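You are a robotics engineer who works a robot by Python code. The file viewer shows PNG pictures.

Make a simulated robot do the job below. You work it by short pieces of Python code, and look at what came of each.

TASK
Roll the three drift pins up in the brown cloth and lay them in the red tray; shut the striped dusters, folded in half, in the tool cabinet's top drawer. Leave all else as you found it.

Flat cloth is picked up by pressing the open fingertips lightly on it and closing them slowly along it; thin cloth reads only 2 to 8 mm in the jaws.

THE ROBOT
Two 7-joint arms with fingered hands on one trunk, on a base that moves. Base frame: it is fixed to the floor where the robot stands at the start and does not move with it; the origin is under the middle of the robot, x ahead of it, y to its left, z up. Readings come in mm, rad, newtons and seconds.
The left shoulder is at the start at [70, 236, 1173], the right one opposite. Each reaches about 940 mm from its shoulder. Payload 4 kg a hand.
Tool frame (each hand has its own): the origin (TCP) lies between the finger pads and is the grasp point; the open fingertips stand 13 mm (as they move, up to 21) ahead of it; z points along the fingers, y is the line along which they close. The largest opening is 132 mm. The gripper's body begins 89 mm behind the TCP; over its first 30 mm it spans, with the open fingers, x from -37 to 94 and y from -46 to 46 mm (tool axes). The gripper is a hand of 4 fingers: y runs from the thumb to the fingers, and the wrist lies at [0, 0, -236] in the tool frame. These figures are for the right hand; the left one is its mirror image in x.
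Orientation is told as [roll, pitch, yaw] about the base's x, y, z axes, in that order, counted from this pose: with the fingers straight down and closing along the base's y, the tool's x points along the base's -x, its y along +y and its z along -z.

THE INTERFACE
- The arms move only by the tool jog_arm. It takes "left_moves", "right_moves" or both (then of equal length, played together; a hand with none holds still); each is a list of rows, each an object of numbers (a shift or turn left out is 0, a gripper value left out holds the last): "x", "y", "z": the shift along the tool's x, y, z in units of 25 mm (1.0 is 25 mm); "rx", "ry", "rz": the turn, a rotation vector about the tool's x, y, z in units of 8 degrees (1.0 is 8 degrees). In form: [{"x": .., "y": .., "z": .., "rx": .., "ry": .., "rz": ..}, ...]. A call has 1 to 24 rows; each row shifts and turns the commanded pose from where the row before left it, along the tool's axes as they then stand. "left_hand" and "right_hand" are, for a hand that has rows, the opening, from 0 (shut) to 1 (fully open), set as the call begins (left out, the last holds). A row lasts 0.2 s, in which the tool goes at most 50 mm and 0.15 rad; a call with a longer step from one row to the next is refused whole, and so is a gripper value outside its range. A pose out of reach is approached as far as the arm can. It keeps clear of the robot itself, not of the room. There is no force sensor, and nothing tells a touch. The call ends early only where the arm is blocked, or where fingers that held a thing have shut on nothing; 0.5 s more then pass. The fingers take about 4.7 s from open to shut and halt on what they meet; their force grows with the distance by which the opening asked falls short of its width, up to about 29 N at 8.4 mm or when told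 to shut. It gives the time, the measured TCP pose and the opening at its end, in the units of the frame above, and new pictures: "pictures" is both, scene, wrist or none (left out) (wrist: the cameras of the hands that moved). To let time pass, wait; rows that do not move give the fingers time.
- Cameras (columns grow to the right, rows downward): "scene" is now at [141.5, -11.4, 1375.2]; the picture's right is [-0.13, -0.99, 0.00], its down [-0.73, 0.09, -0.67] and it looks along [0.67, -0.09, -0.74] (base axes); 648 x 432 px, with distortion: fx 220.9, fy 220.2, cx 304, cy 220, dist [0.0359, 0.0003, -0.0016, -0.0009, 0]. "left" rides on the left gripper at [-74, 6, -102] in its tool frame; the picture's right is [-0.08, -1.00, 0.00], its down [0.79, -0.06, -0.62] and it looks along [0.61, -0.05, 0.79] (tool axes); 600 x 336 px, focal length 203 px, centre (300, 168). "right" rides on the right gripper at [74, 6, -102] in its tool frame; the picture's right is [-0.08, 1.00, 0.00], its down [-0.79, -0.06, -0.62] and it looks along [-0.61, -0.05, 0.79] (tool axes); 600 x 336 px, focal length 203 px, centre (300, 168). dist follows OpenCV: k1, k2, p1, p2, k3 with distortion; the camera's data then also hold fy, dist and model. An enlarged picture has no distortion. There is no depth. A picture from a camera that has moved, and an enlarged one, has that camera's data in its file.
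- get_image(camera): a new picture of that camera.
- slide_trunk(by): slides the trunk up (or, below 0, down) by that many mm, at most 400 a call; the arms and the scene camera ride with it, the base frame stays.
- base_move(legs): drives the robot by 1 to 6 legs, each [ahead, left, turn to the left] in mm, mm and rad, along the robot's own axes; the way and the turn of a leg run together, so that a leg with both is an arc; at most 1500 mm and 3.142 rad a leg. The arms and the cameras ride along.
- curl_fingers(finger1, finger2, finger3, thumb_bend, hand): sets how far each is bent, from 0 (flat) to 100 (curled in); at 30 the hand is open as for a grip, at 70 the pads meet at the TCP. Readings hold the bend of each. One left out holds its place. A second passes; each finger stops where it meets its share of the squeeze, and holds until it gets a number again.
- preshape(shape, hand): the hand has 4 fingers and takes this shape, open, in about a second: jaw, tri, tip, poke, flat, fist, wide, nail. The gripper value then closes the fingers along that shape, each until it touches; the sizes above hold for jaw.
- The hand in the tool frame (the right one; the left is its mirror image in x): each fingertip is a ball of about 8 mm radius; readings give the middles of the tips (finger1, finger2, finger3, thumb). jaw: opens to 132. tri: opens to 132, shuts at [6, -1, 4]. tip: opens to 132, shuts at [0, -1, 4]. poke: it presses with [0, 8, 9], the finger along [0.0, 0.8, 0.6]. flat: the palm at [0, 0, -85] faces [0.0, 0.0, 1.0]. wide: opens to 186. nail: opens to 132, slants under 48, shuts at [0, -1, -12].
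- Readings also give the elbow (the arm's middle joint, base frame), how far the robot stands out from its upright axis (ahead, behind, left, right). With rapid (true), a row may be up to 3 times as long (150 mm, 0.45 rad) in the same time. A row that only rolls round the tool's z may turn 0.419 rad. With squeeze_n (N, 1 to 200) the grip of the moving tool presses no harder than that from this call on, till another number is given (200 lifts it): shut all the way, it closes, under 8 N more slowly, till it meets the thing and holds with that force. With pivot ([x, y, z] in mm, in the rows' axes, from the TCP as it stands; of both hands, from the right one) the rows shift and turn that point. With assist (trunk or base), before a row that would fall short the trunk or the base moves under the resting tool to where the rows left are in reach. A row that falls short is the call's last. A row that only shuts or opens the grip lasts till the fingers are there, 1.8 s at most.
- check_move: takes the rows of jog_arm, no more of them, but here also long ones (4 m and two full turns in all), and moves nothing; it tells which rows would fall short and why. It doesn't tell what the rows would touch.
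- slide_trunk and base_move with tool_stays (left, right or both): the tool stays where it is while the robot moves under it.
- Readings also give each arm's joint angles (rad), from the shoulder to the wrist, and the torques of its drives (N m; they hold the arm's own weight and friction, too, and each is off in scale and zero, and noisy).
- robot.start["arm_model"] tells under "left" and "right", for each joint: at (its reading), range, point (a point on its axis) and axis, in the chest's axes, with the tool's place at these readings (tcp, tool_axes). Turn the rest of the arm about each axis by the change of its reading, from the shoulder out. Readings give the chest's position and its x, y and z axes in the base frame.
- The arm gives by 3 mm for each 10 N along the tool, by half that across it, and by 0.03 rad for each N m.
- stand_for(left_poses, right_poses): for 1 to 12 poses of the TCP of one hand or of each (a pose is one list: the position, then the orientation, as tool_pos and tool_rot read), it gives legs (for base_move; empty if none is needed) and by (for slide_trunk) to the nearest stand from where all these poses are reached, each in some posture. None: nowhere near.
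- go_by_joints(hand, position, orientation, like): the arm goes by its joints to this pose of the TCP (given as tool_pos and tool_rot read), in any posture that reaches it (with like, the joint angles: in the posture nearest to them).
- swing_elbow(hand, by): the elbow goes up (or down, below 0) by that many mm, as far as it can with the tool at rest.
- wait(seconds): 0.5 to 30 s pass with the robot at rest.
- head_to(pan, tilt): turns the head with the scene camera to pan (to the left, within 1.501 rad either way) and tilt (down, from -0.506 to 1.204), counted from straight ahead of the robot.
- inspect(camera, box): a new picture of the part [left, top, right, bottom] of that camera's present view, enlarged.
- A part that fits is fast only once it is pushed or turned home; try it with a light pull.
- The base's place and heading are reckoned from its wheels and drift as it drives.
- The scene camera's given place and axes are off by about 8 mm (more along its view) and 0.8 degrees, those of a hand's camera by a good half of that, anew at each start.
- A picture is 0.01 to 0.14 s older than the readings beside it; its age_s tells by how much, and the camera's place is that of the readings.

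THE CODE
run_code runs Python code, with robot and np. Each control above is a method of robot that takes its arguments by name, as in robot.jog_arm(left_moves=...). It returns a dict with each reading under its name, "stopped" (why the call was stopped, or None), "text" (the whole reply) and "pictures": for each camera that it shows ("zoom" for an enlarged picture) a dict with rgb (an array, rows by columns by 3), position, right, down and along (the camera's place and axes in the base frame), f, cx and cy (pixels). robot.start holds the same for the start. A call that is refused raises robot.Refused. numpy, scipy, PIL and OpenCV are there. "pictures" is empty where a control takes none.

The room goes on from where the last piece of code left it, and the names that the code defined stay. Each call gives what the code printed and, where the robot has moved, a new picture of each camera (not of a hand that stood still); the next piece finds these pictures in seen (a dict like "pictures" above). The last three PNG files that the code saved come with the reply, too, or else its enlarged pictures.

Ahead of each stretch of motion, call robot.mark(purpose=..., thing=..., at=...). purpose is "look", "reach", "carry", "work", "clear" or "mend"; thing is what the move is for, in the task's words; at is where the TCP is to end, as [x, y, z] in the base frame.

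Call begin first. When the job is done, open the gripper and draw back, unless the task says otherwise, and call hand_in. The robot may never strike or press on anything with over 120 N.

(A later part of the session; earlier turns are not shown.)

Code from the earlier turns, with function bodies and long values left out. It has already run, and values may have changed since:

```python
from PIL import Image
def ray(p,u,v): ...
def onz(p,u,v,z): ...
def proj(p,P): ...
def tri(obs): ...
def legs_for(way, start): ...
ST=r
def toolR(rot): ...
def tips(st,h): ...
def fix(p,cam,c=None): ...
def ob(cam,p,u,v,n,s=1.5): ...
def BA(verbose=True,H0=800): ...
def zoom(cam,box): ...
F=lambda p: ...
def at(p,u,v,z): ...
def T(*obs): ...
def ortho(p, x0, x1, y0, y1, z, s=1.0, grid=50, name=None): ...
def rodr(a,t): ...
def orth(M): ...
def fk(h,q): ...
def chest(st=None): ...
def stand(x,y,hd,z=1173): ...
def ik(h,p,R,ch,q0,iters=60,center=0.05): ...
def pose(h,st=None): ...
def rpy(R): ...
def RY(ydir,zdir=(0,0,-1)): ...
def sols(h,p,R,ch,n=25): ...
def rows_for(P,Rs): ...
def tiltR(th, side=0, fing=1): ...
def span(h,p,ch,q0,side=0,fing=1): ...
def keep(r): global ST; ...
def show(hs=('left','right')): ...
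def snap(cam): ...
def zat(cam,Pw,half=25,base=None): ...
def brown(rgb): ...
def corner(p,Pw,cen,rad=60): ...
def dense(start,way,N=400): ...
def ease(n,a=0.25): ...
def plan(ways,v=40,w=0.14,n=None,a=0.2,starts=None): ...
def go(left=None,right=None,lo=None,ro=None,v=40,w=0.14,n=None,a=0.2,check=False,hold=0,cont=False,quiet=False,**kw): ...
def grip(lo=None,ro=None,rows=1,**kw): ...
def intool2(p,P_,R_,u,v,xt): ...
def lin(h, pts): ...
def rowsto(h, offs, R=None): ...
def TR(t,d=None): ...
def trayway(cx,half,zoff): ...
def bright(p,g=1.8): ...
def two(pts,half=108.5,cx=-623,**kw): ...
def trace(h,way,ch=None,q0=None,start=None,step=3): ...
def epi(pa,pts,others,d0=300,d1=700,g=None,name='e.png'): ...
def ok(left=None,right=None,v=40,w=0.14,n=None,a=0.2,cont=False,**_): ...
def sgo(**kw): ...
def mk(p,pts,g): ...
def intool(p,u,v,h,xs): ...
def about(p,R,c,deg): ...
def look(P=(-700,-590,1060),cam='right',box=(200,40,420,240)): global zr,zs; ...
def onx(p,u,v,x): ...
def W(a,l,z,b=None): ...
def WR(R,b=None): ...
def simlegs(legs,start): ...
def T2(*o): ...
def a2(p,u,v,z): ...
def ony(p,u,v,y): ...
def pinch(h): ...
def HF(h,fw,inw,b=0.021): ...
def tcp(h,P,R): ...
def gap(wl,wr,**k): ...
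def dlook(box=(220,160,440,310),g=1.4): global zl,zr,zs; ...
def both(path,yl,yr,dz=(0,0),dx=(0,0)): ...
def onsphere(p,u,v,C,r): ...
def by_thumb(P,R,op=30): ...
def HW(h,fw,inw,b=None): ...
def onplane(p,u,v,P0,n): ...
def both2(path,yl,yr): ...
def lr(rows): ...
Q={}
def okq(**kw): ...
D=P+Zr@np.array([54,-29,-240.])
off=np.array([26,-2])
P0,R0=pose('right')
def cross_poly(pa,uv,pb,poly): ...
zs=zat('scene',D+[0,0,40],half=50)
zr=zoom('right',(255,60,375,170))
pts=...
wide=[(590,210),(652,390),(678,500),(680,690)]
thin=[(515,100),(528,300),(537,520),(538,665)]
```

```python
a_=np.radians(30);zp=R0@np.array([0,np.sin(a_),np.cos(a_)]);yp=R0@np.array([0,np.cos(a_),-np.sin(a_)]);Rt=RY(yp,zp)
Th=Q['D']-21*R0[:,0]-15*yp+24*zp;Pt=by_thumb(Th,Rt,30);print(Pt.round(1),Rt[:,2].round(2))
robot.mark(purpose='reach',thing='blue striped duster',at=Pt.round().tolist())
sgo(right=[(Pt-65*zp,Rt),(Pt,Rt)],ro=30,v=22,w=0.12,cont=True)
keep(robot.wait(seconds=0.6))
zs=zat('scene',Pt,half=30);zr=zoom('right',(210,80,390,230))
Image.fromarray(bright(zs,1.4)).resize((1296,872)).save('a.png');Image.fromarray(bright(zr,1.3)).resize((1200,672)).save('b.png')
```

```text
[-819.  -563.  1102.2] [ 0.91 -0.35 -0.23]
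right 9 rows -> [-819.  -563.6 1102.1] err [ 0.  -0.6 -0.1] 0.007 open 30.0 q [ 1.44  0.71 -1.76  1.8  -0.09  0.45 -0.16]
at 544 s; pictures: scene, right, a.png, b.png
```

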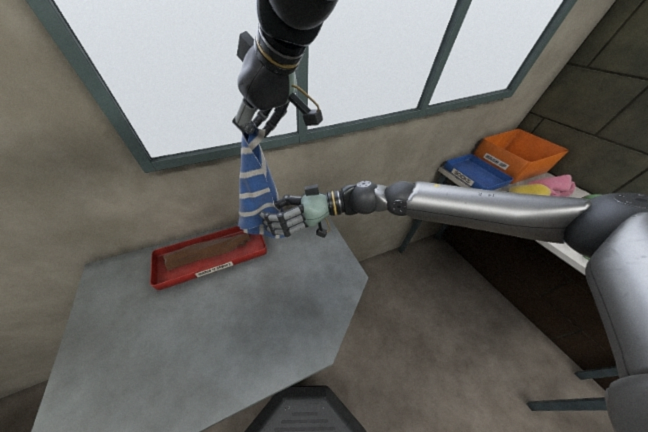

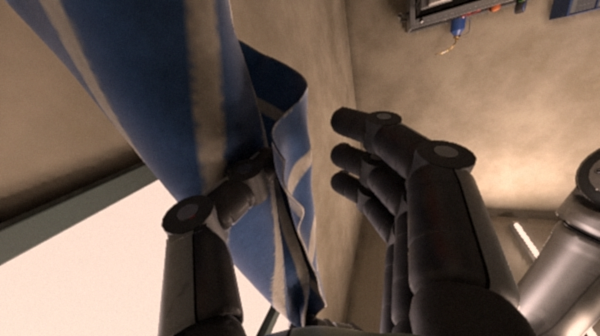

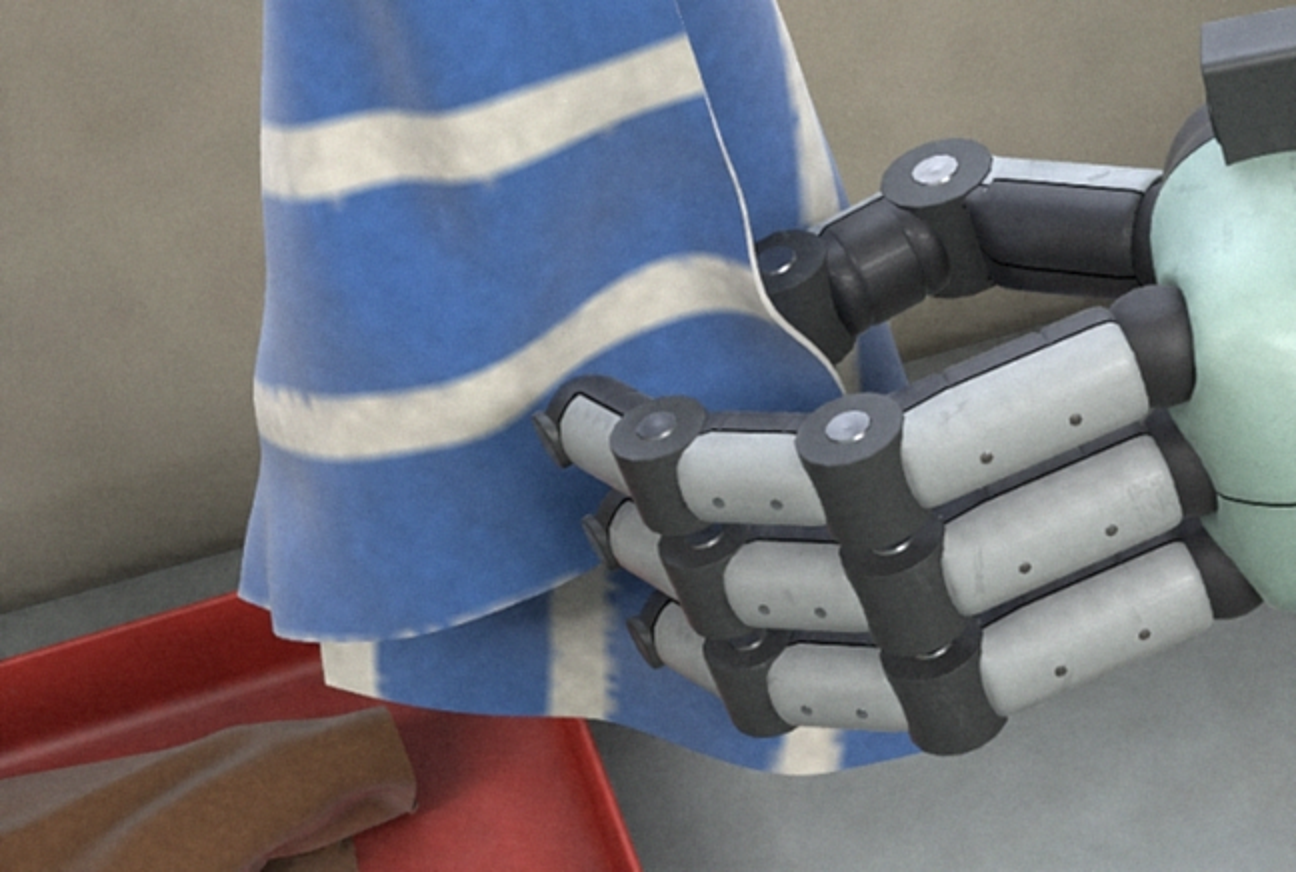

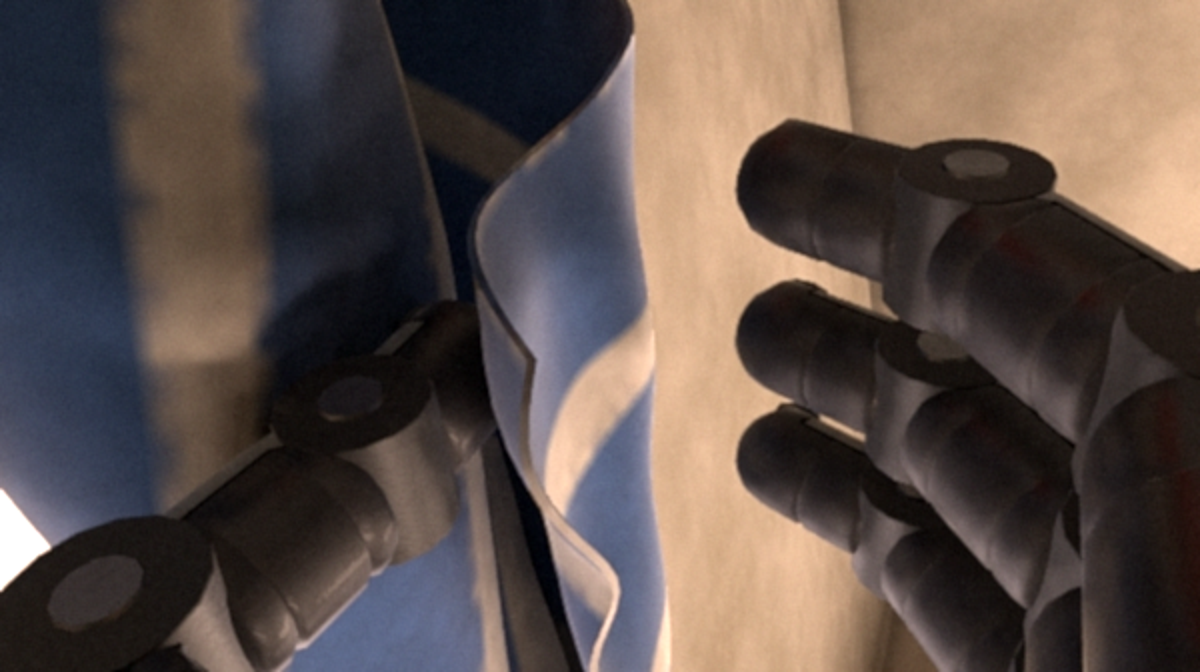

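```python
print('corner',intool(zr,533/2,360/2,'right',[15,21,27]));print('long edge',intool(zr,476/2,235/2,'right',[15,21,27]))
P0,R0=pose('right');X,e=T2((zs,775-35,315+3),(zr,552,505));print((R0.T@(X-P0)).round(0),e)
robot.mark(purpose='work',thing='blue striped duster',at=P0.round().tolist())
pinch('right')
zr=zoom('right',(210,80,390,230));Image.fromarray(bright(zr,1.3)).resize((1200,672)).save('b.png')
```

```text
corner [array([ 15. , -11.9, -15.7]), array([ 21. , -10.6, -24.1]), array([ 27. ,  -9.4, -32.6])]
long edge [array([ 15. , -22.1,  16.7]), array([ 21. , -19.8,   5.1]), array([ 27. , -17.6,  -6.5])]
[-11. -14. -16.] [2.1 2.1]
right [70.0, 70.0, 70.0, 69.0] [[23.9, 7.9, 4.8], [0.5, 8.0, 4.0], [-23.1, 8.2, 4.9], [-0.2, -8.9, 3.7]] gap 16.9
at 546 s; pictures: scene, right, b.png
```

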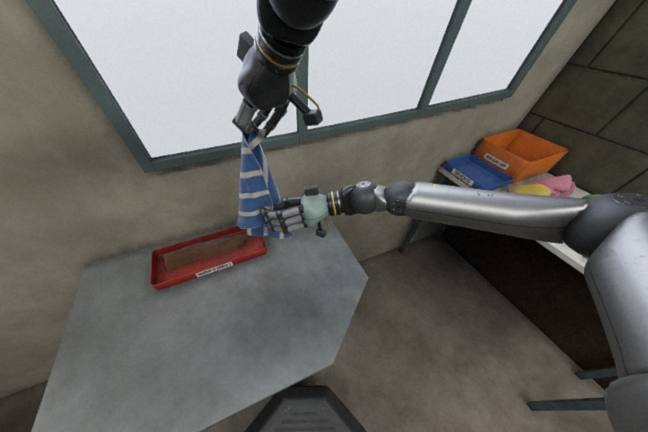

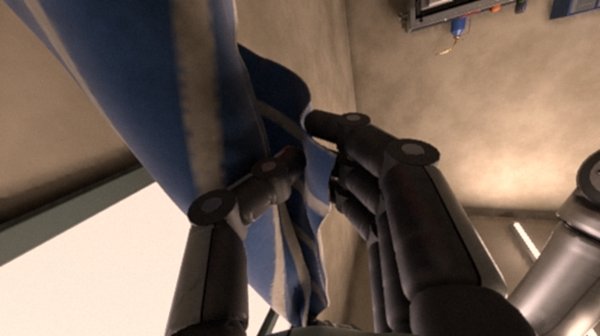

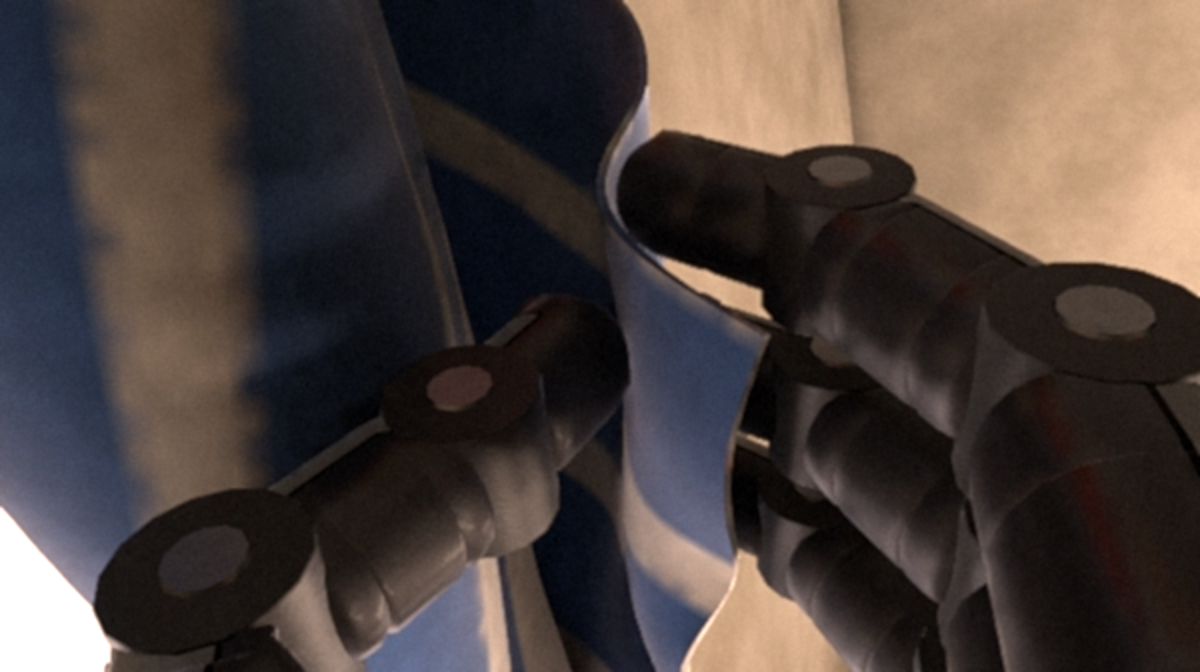

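```python
Rm=rodr([0,0,1],np.radians(70))@HW('left',5,30)
wl=[(W(530,108,1305),Rm),(W(490,116,1289),HW('left',12,18))]
wr=[(W(500,-40,1160),HW('right',12,52)),(W(490,-116,1289),HW('right',12,18))]
print(gap(wl,wr,v=30,w=0.12))
robot.mark(purpose='work',thing='blue striped duster',at=W(490,-116,1289).round().tolist())
sgo(left=wl,right=wr,v=30,w=0.12,cont=True)
keep(robot.wait(seconds=1.0))
zs=zat('scene',W(490,0,1150),half=90);Image.fromarray(bright(zs,1.4)).resize((1296,872)).save('a.png')
zr=zoom('right',(190,60,410,260));zl=zoom('left',(190,60,410,260))
Image.fromarray(np.vstack([bright(zl,1.5),bright(zr,1.3)])).resize((1200,1344)).save('b.png')
```

```text
[215. 214. 213. 211. 209. 207. 206. 205. 205. 206. 206. 207. 207. 208. 209. 210. 212. 214. 216. 219. 221. 224. 227. 228. 230.]
left 24 rows -> [-774.9 -542.9 1289.7] err [ 0.9 -0.6  0.7] 0.005 open 13.9 q [ 2.62  0.7  -2.04  1.97 -1.07  0.7  -0.12]
right 24 rows -> [-988.2 -456.2 1289.2] err [ 2.1 -2.4  0.2] 0.007 open 13.7 q [ 2.43  0.7  -1.79  1.92 -1.27  0.64 -0.17]
at 553 s; pictures: scene, right, left, a.png, b.png
```

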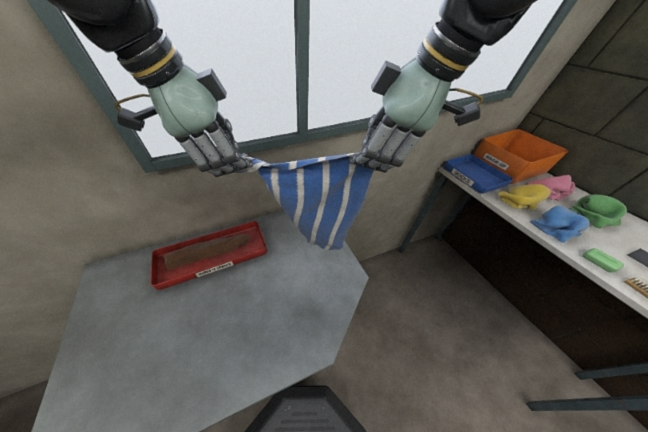

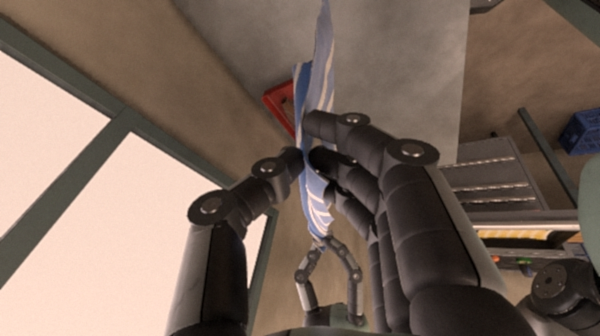

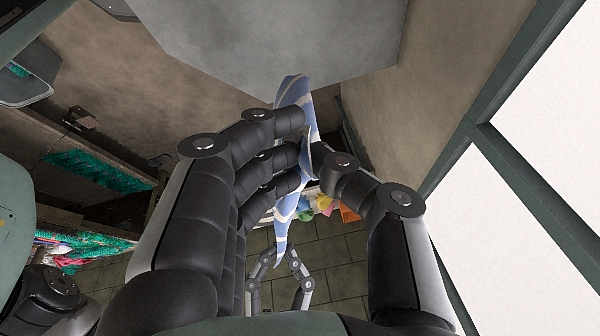

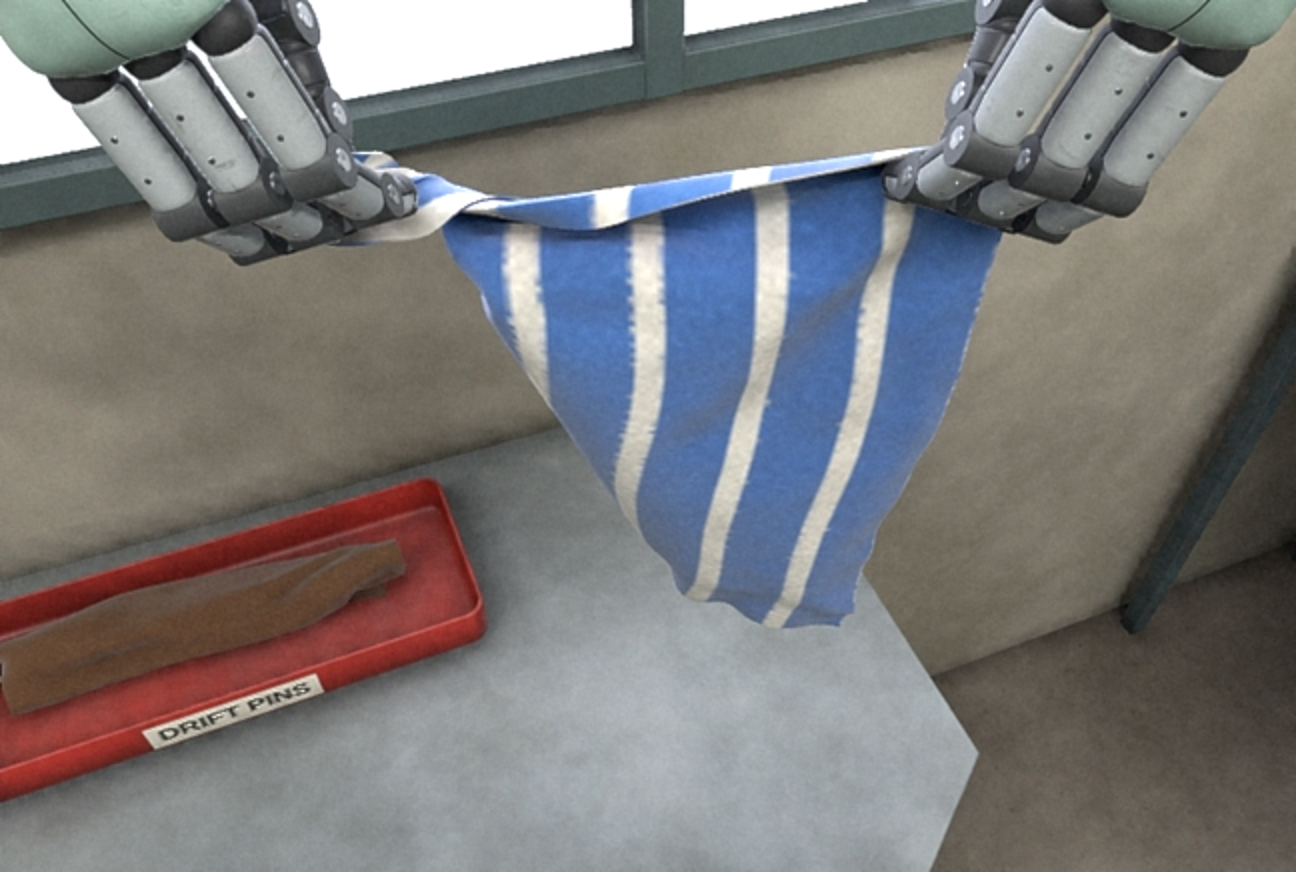

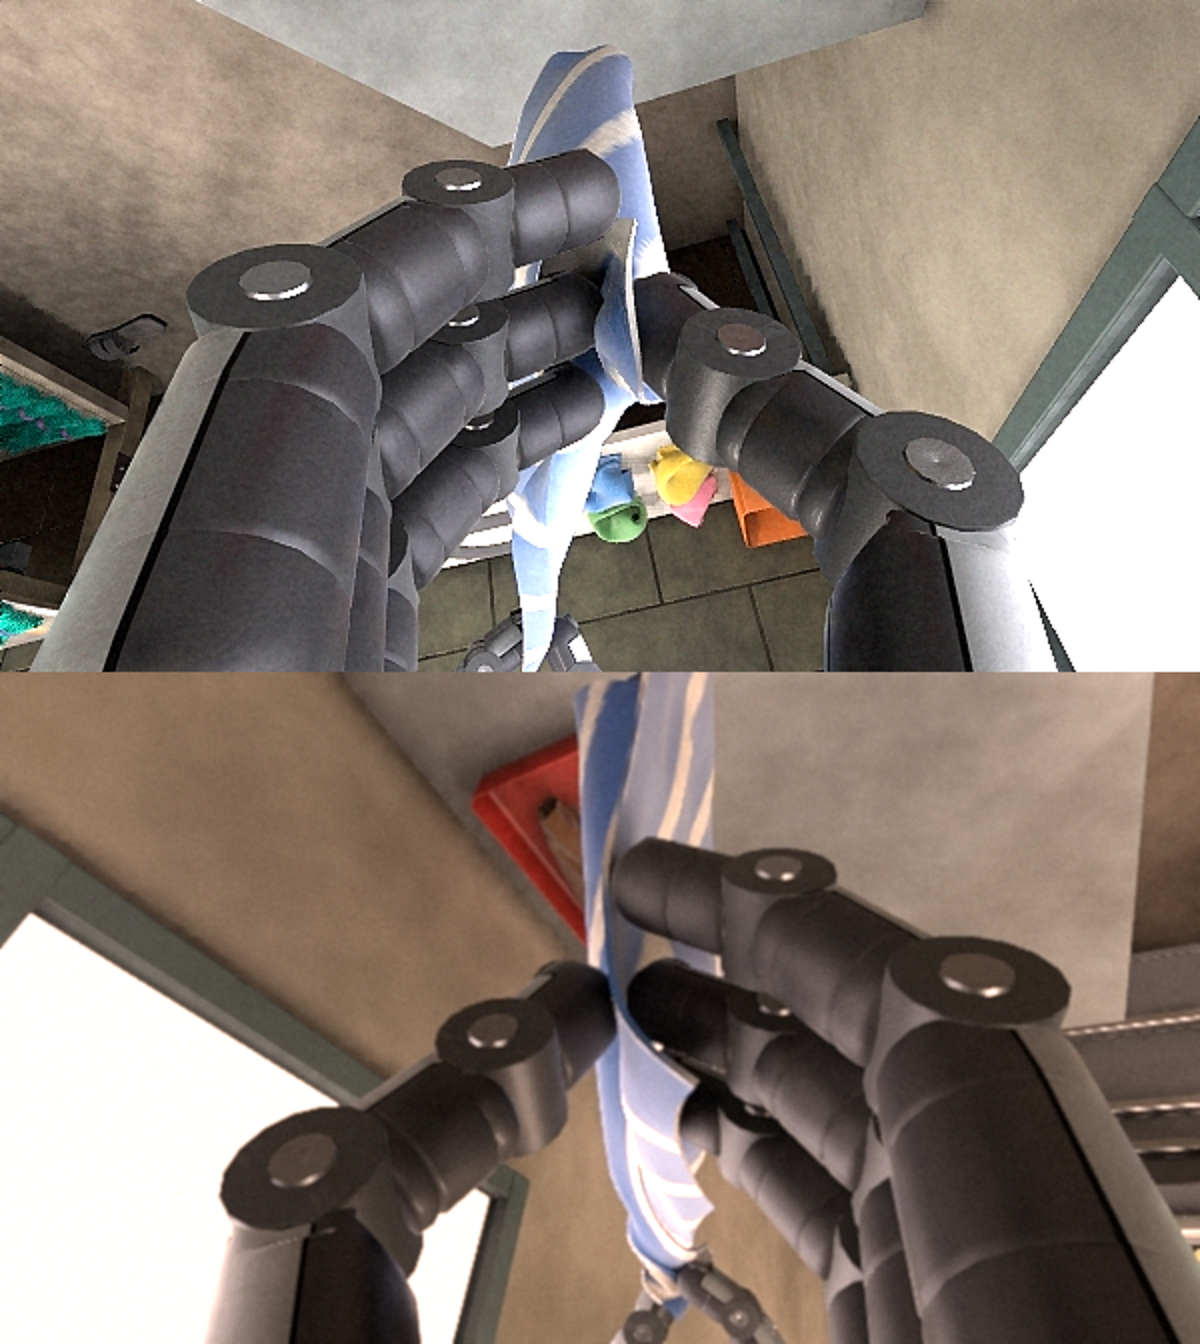

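```python
wl=[(W(500,150,1205),HW('left',10,45)),(W(515,105,1135),HW('left',8,70))]
wr=[(W(505,-55,1305),HW('right',18,20)),(W(525,-10,1325),HW('right',22,20))]
print(gap(wl,wr,v=28));trace('right',wr)
robot.mark(purpose='mend',thing='blue striped duster',at=W(515,105,1135).round().tolist())
sgo(left=wl,right=wr,v=28,cont=True)
grip(lo=46,rows=3)
sgo(left=[(W(510,185,1120),HW('left',8,78))],v=22,cont=True)
keep(robot.wait(seconds=2.0))
```

```text
[230. 230. 230. 229. 227. 224. 219. 217. 218.]
right worst 0.0 margin 0.22 q [ 2.43  0.46 -1.74  1.8  -1.17  0.48  0.03] elbow [-1143.  -169.  1541.]
left 8 rows -> [-796.5 -561.6 1134.9] err [-1.  -0.4 -0.1] 0.006 open 13.9 q [ 1.89  1.15 -2.14  1.96 -0.14  0.7  -0.31]
right 8 rows -> [-905.4 -528.4 1324.9] err [ 0.2 -1.8 -0.1] 0.003 open 13.9 q [ 2.43  0.46 -1.73  1.81 -1.17  0.48  0.04]
open 46.0 13.9 t 557.5
left 4 rows -> [-720.7 -587.6 1120. ] err [-1.1 -0.5  0. ] 0.007 open 46.0 q [ 1.78  1.27 -2.14  1.82 -0.04  0.97 -0.39]
at 561 s; pictures: scene, right, left
```

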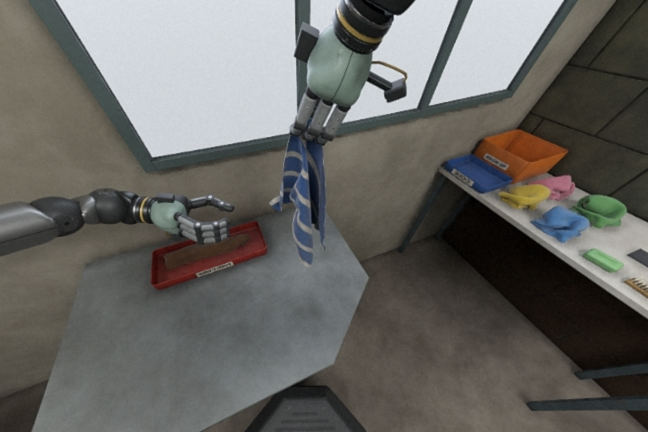

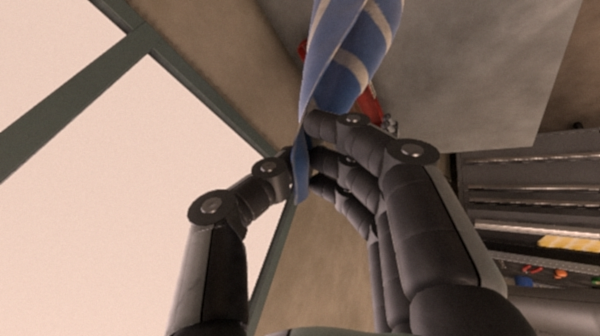

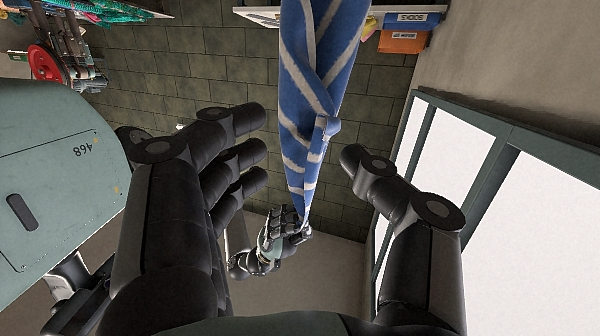

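```python
zs=zat('scene',W(520,20,1160),half=78);Image.fromarray(bright(zs,1.4)).resize((1296,872)).save('a.png')
zl=zoom('left',(150,30,450,280));zr=snap('right')
Image.fromarray(np.vstack([bright(zl,1.5),bright(zr,1.3)])).resize((1200,1344)).save('b.png');show()
```

```text
left [-720.6 -587.7 1119.8] z [-0.92  0.35 -0.2 ] y [ 0.36  0.93 -0.01] open 46.0 q [ 1.78  1.27 -2.14  1.82 -0.04  0.97 -0.39]
right [-905.3 -528.2 1325. ] z [ 0.16 -0.45 -0.88] y [ 0.47  0.82 -0.33] open 13.9 q [ 2.43  0.47 -1.73  1.81 -1.17  0.48  0.03]
t 561.4 base [-696.2, -45.1, -1.962] chest [-699.5, -49.0, 1298.4]
at 562 s; pictures: a.png, b.png
```

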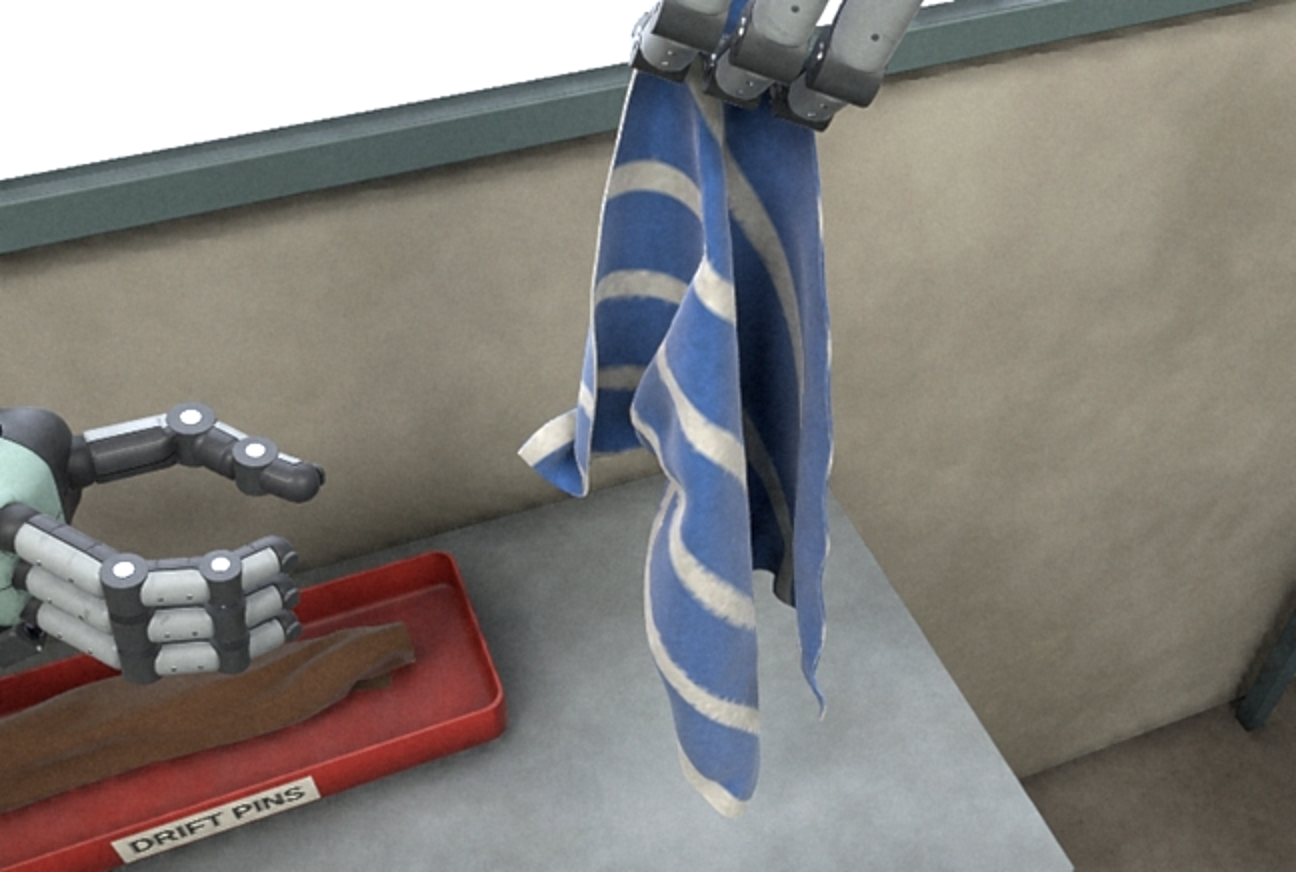

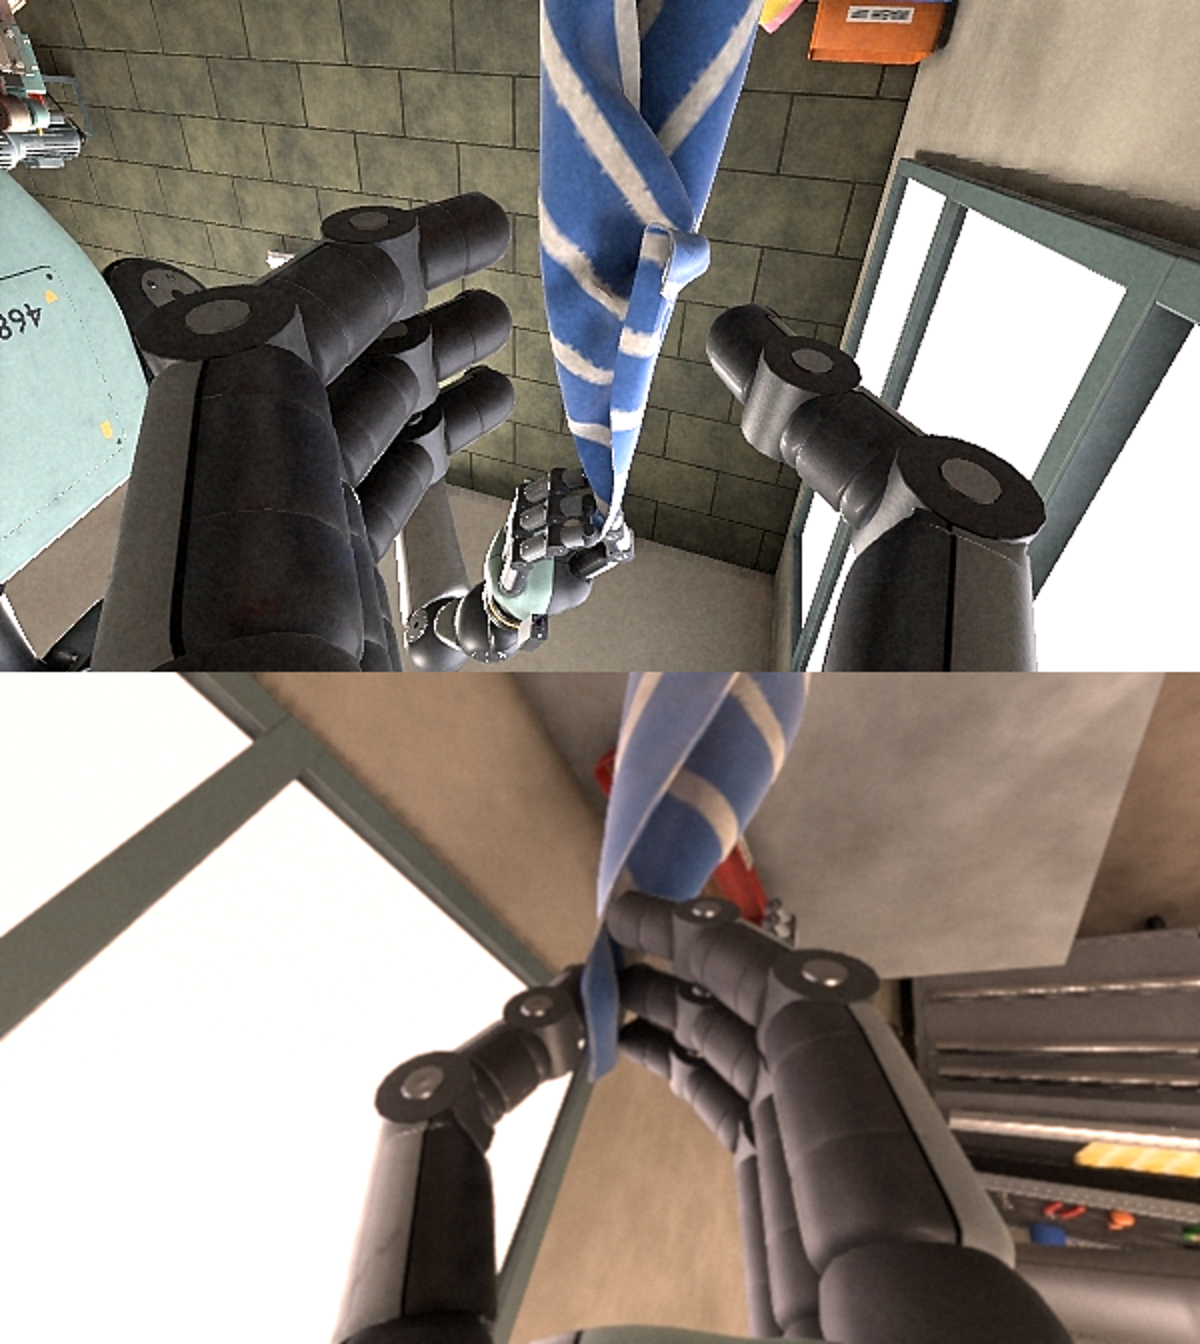

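```python
z0=zs
zs=zoom('scene',(252,180,312,220));Image.fromarray(bright(zs,1.5)).resize((1296,872)).save('a.png')
zl=zoom('left',(285,100,365,160));Image.fromarray(bright(zl,1.4)).resize((1200,672)).save('b.png');print(zs['rgb'].shape,zl['rgb'].shape)
```

```text
(436, 648, 3) (336, 600, 3)
at 562 s; pictures: a.png, b.png
```

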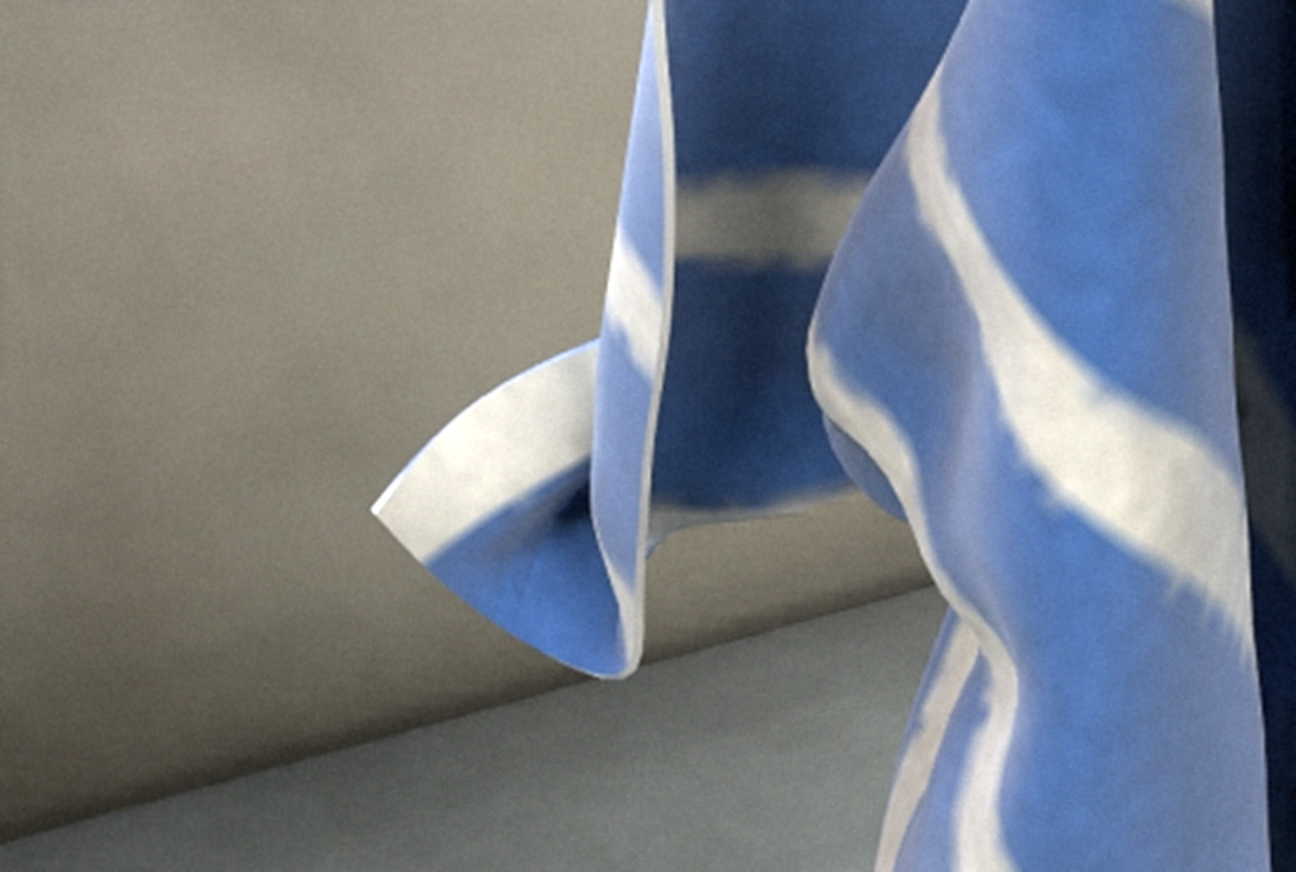

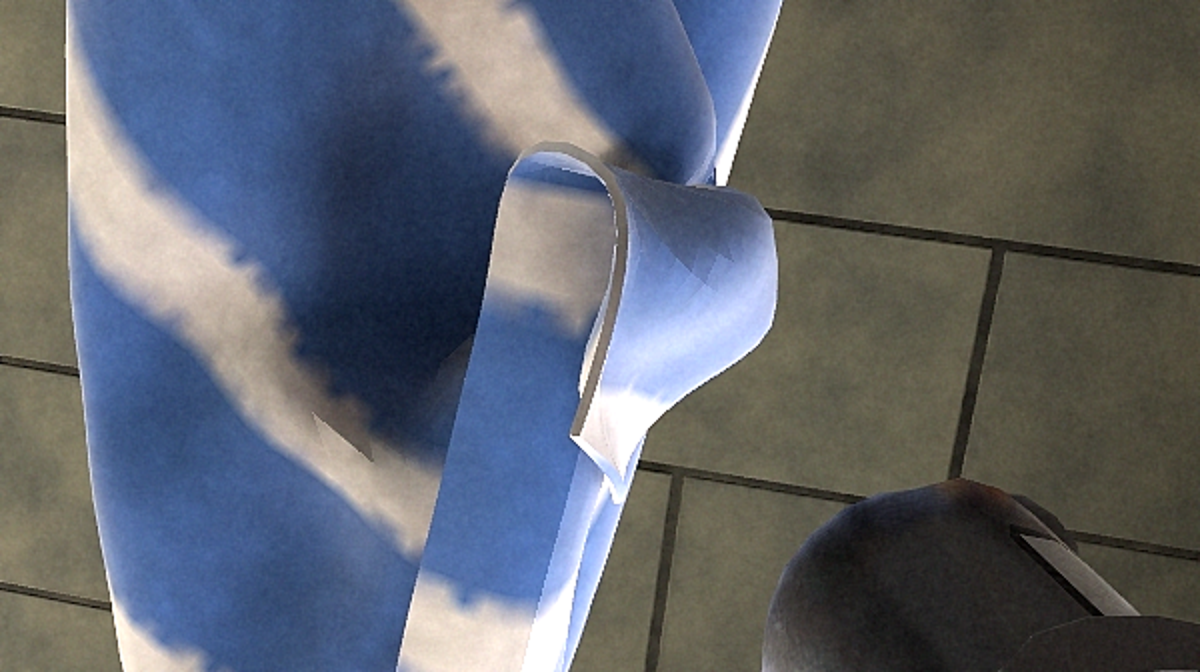

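```python
P0,R0=pose('left');tp=tips(ST,'left');print([ (proj(F(z0),t)*2).round(0) for t in tp], z0['f'],zs['f'])
sc=zs['f']/z0['f'];off=np.array([292-proj(F(z0),tp[3])[0]*2,481-proj(F(z0),tp[3])[1]*2]);print(off)
off=off*sc
pts={'C':((372,510),(572,437)),'w_in':((425,565),(587,393)),'s4a':((655,388),(420,572))}
for k,(a,b) in pts.items():
    Q[k],e=T2((zs,*(np.array(a)-off)),(zl,*b));print(k,Q[k].round(1),e,np.linalg.norm(Q[k]-Q['C']).round(0),'tool',(R0.T@(Q[k]-P0)).round(0))
short=[(425,565),(500,630),(570,668),(620,680),(640,660),(645,560),(655,400)]
for uv in ((612,320),(622,230),(605,175),(560,145),(510,180),(485,293)):
    X,e=cross_poly(zl,uv,zs,short);print('short',uv,(R0.T@(X-P0)).round(0),round(e,1))
lg=[(372,510),(420,450),(490,390),(550,358),(600,340),(660,340)]
for uv in ((600,470),(620,497),(640,450)):
    X,e=cross_poly(zl,uv,zs,lg);print('long',uv,(R0.T@(X-P0)).round(0),round(e,1))
print(R0.round(2))
```

```text
[array([272., 611.]), array([267., 579.]), array([264., 541.]), array([292., 467.])] 618.4 2390.7
[-0.417 14.423]
C [-830.1 -570.8 1142.4] [0.3 0.3] 0.0 tool [ 44. -23. 102.]
w_in [-834.3 -569.2 1137.1] [2.9 2.9] 7.0 tool [ 40. -23. 107.]
s4a [-857.5 -547.7 1170.7] [0.8 0.8] 46.0 tool [ 79. -12. 129.]
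short (612, 320) [ 47. -31. 132.] 0.4
short (622, 230) [ 27. -27. 113.] 0.2
short (605, 175) [ 24. -26. 119.] 0.0
short (560, 145) [ 24. -22. 126.] 0.0
short (510, 180) [ 28. -17. 126.] 0.0
short (485, 293) [ 37. -15. 116.] 0.0
long (600, 470) [ 51. -28. 108.] 0.0
long (620, 497) [ 61. -32. 118.] 0.4
long (640, 450) [ 50. -32. 109.] 0.0
[[-0.19  0.36 -0.92]
 [ 0.08  0.93  0.35]
 [ 0.98 -0.01 -0.2 ]]
at 562 s; pictures: none, as the robot has not moved
```

```python
zs=zoom('scene',(250,160,340,220));Image.fromarray(bright(zs,1.6)).resize((1296,872)).save('a.png')
zl=zoom('left',(255,95,385,195));Image.fromarray(bright(zl,1.3)).resize((1200,672)).save('b.png');print(zs['f'],zl['f'])
```

```text
1594.5 681.2
at 562 s; pictures: a.png, b.png
```

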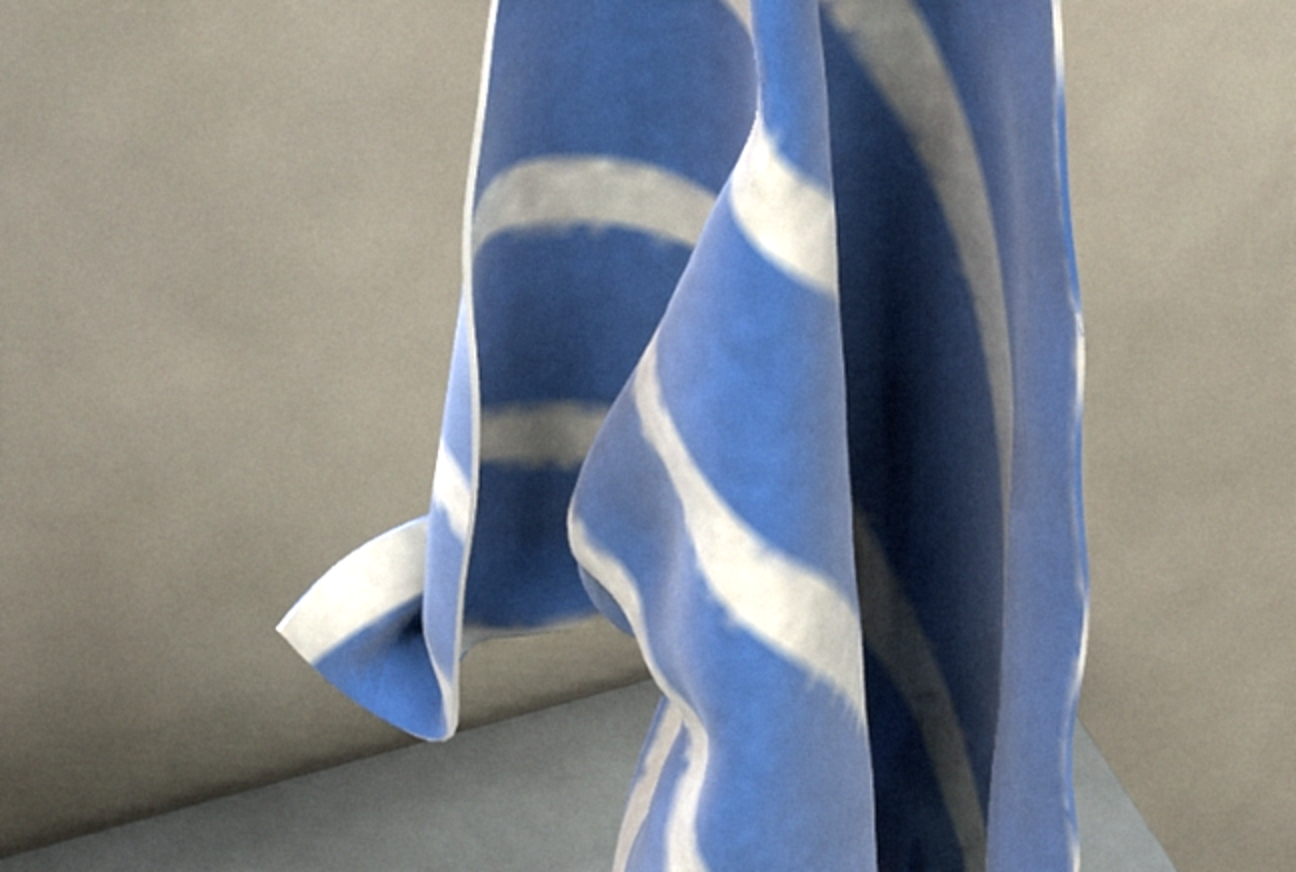

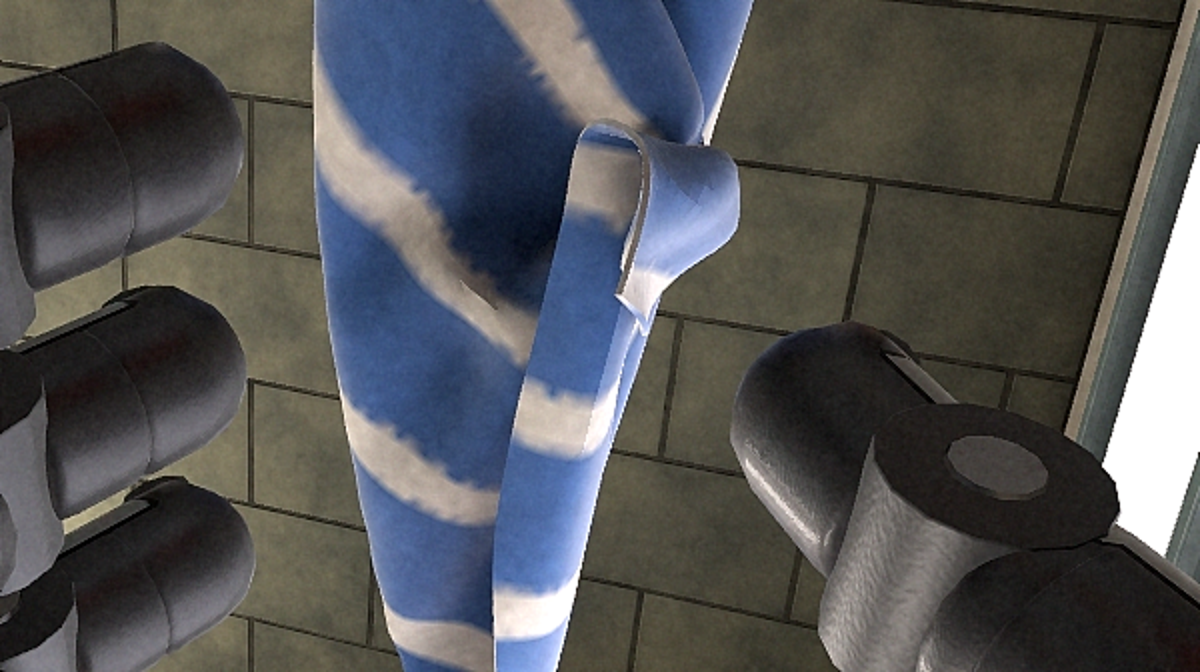

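```python
off=np.array([-0.4,14.4])*zs['f']/z0['f']
def tl(X): return (R0.T@(X-P0)).round(0)
for k,(a,b) in {'C':((277,627),(617,296)),'s5a':((457,720),(577,143)),'s5b':((460,680),(565,213)),'s4a':((468,543),(526,377)),'s4b':((472,497),(513,440)),'s3a':((470,262),(496,590)),'s3b':((473,215),(496,640))}.items():
    X,e=T2((zs,*(np.array(a)-off)),(zl,*b));print(k,tl(X),e)
# central fold: stripes seen in both
for nm,uv,poly in (('fold s3',(420,470),[(745,165),(790,220),(835,245)]),('fold s3',(480,505),[(720,130),(745,165),(790,220),(835,245)]),('fold s4',(360,180),[(645,380),(700,510),(770,595),(858,660)]),('fold s4',(440,250),[(645,380),(700,510),(770,595),(858,660)]),('fold s4',(515,335),[(630,330),(645,380),(700,510),(770,595),(858,660)]),('fold s5',(560,50),[(578,530),(620,585),(655,670),(695,740),(690,830)]),('fold s5',(630,125),[(578,530),(620,585),(655,670),(695,740),(690,830)])):
    X,e=cross_poly(zl,uv,zs,poly);print(nm,tl(X),round(e,1))
for uv in ((585,422),(612,415)):
    X,e=cross_poly(zl,uv,zs,[(468,520),(445,485),(438,465),(460,440),(520,435),(600,438)]);print('curl s4',tl(X),round(e,1))
print(intool(zs,520/2,(435-37)/2,'left',[80,85,90,95]),intool(zs,595/2,(435-37)/2,'left',[80,85,90,95]))
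```

```text
C [ 44. -24. 102.] [0.2 0.2]
s5a [ 32. -18. 134.] [0.4 0.4]
s5b [ 45. -16. 132.] [0.6 0.6]
s4a [ 79. -12. 129.] [0.6 0.6]
s4b [ 92. -10. 128.] [1.9 1.9]
s3a [133. -11. 123.] [1. 1.]
s3b [144. -11. 121.] [1.1 1.1]
fold s3 [149.   3. 176.] 15.4
fold s3 [149.  -9. 173.] 0.2
fold s4 [ 79.  18. 193.] 20.4
fold s4 [ 84.   6. 187.] 0.2
fold s4 [ 92. -12. 165.] 0.4
fold s5 [ 30. -16. 175.] 0.0
fold s5 [ 41. -31. 166.] 0.0
curl s4 [ 88. -25. 126.] 0.0
curl s4 [ 85. -30. 126.] 1.6
[array([ 80. , -38.1, 137.2]), array([ 85. , -32.2, 136.6]), array([ 90. , -26.3, 135.9]), array([ 95. , -20.5, 135.2])] [array([ 80. , -40.5, 149.8]), array([ 85. , -34.6, 148.9]), array([ 90. , -28.7, 148. ]), array([ 95. , -22.8, 147.2])]
at 562 s; pictures: none, as the robot has not moved
```

```python
def tw(p): return P0+R0@np.array(p,float)
for yaw in (45,55,65):
    a_=np.radians(yaw);zp=R0@np.array([0,-np.sin(a_),np.cos(a_)]);yp=R0@np.array([0,np.cos(a_),np.sin(a_)]);Rt=RY(yp,zp)
    Pa=tw((92,-26,127))-4*zp;Pb=tw((10,-32,135))-4*zp
    print(yaw,zp.round(2),Pa.round(),okq(left=[(Pa-60*zp,Rt),(Pa,Rt),(Pb,Rt)]));trace('left',[(Pa-60*zp,Rt),(Pa,Rt),(Pb,Rt)])
```

```text
45 [-0.9  -0.42 -0.14] [-860. -559. 1185.] (False, "CHECK: ['left hand would fall short: row 6 (row 6: joint 4 at its end (1 is at the shoulder); short by 8.0 mm and 0.052 rad; another posture of the arm reaches the last pose; with assist the robot looks for a place from which the")
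left worst 8.6 margin 0.0 q [ 0.96  1.11 -1.52  2.31  0.28 -0.4  -0.67] elbow [-289. -452. 1196.]
55 [-0.82 -0.57 -0.11] [-860. -558. 1185.] (False, "CHECK: ['left hand would fall short: row 6, 7, 8 (row 6: joint 4 at its end (1 is at the shoulder); short by 15.0 mm and 0.122 rad; another posture of the arm reaches the last pose; with assist the robot looks for a place from whi")
left worst 25.0 margin 0.0 q [ 0.83  1.01 -1.5   2.35  0.55 -0.61 -0.93] elbow [-312. -451. 1156.]
65 [-0.71 -0.7  -0.08] [-861. -558. 1185.] (False, "CHECK: ['left hand would fall short: row 6, 7, 8, 9 (row 6: joint 4 at its end (1 is at the shoulder); short by 10.0 mm and 0.087 rad; another posture of the arm reaches the last pose; with assist the robot looks for a place from")
left worst 61.2 margin 0.0 q [ 0.65  0.82 -1.45  2.35  0.91 -0.72 -1.36] elbow [-354. -436. 1093.]
at 562 s; pictures: scene
```

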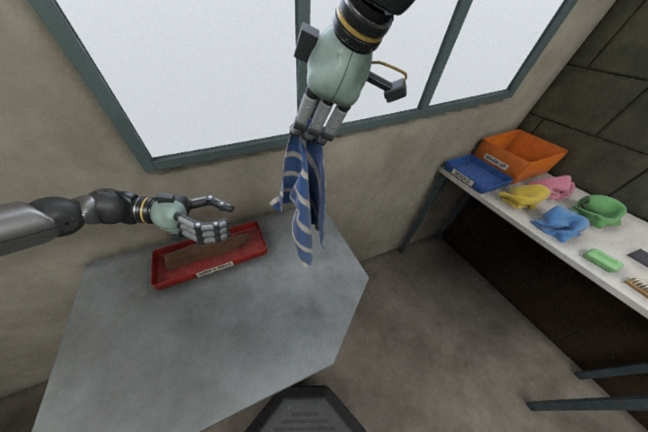

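```python
pr,Rr_=pose('right');K=tw((92,-26,127));Z=rodr([0,0,1],np.radians(-36));sh=WR(np.eye(3))@np.array([25,-25,0.])
mv=lambda X: K+sh+Z@(np.array(X)-K)
a_=np.radians(56);zp=Z@R0@np.array([0,-np.sin(a_),np.cos(a_)]);yp=Z@R0@np.array([0,np.cos(a_),np.sin(a_)]);Rt=RY(yp,zp)
Pa=mv(K)-4*zp;Pb=mv(tw((10,-32,135)))-4*zp
print(zp.round(2),Pa.round(),okq(left=[(Pa-60*zp,Rt),(Pa,Rt),(Pb,Rt)]),okq(right=[(mv(pr),Z@Rr_)]))
robot.mark(purpose='mend',thing='blue striped duster',at=Pa.round().tolist())
sgo(left=[(Pa-65*zp,Rt)],right=[(mv(pr),Z@Rr_)],lo=30,v=22,w=0.08,cont=True)
keep(robot.wait(seconds=1.5))
```

```text
[-0.99  0.   -0.11] [-892. -574. 1185.] (True, '') (True, '')
left 9 rows -> [-828.1 -575.2 1190.9] err [-0.7 -0.9 -0.6] 0.003 open 28.6 q [ 1.73  1.24 -2.01  2.15  0.13  0.28 -0.33]
right 9 rows -> [-911.1 -525.1 1324.8] err [-0.1 -1.8 -0.2] 0.008 open 13.7 q [ 2.57  0.26 -1.84  1.78 -1.28  0.46  0.66]
at 566 s; pictures: scene, right, left
```

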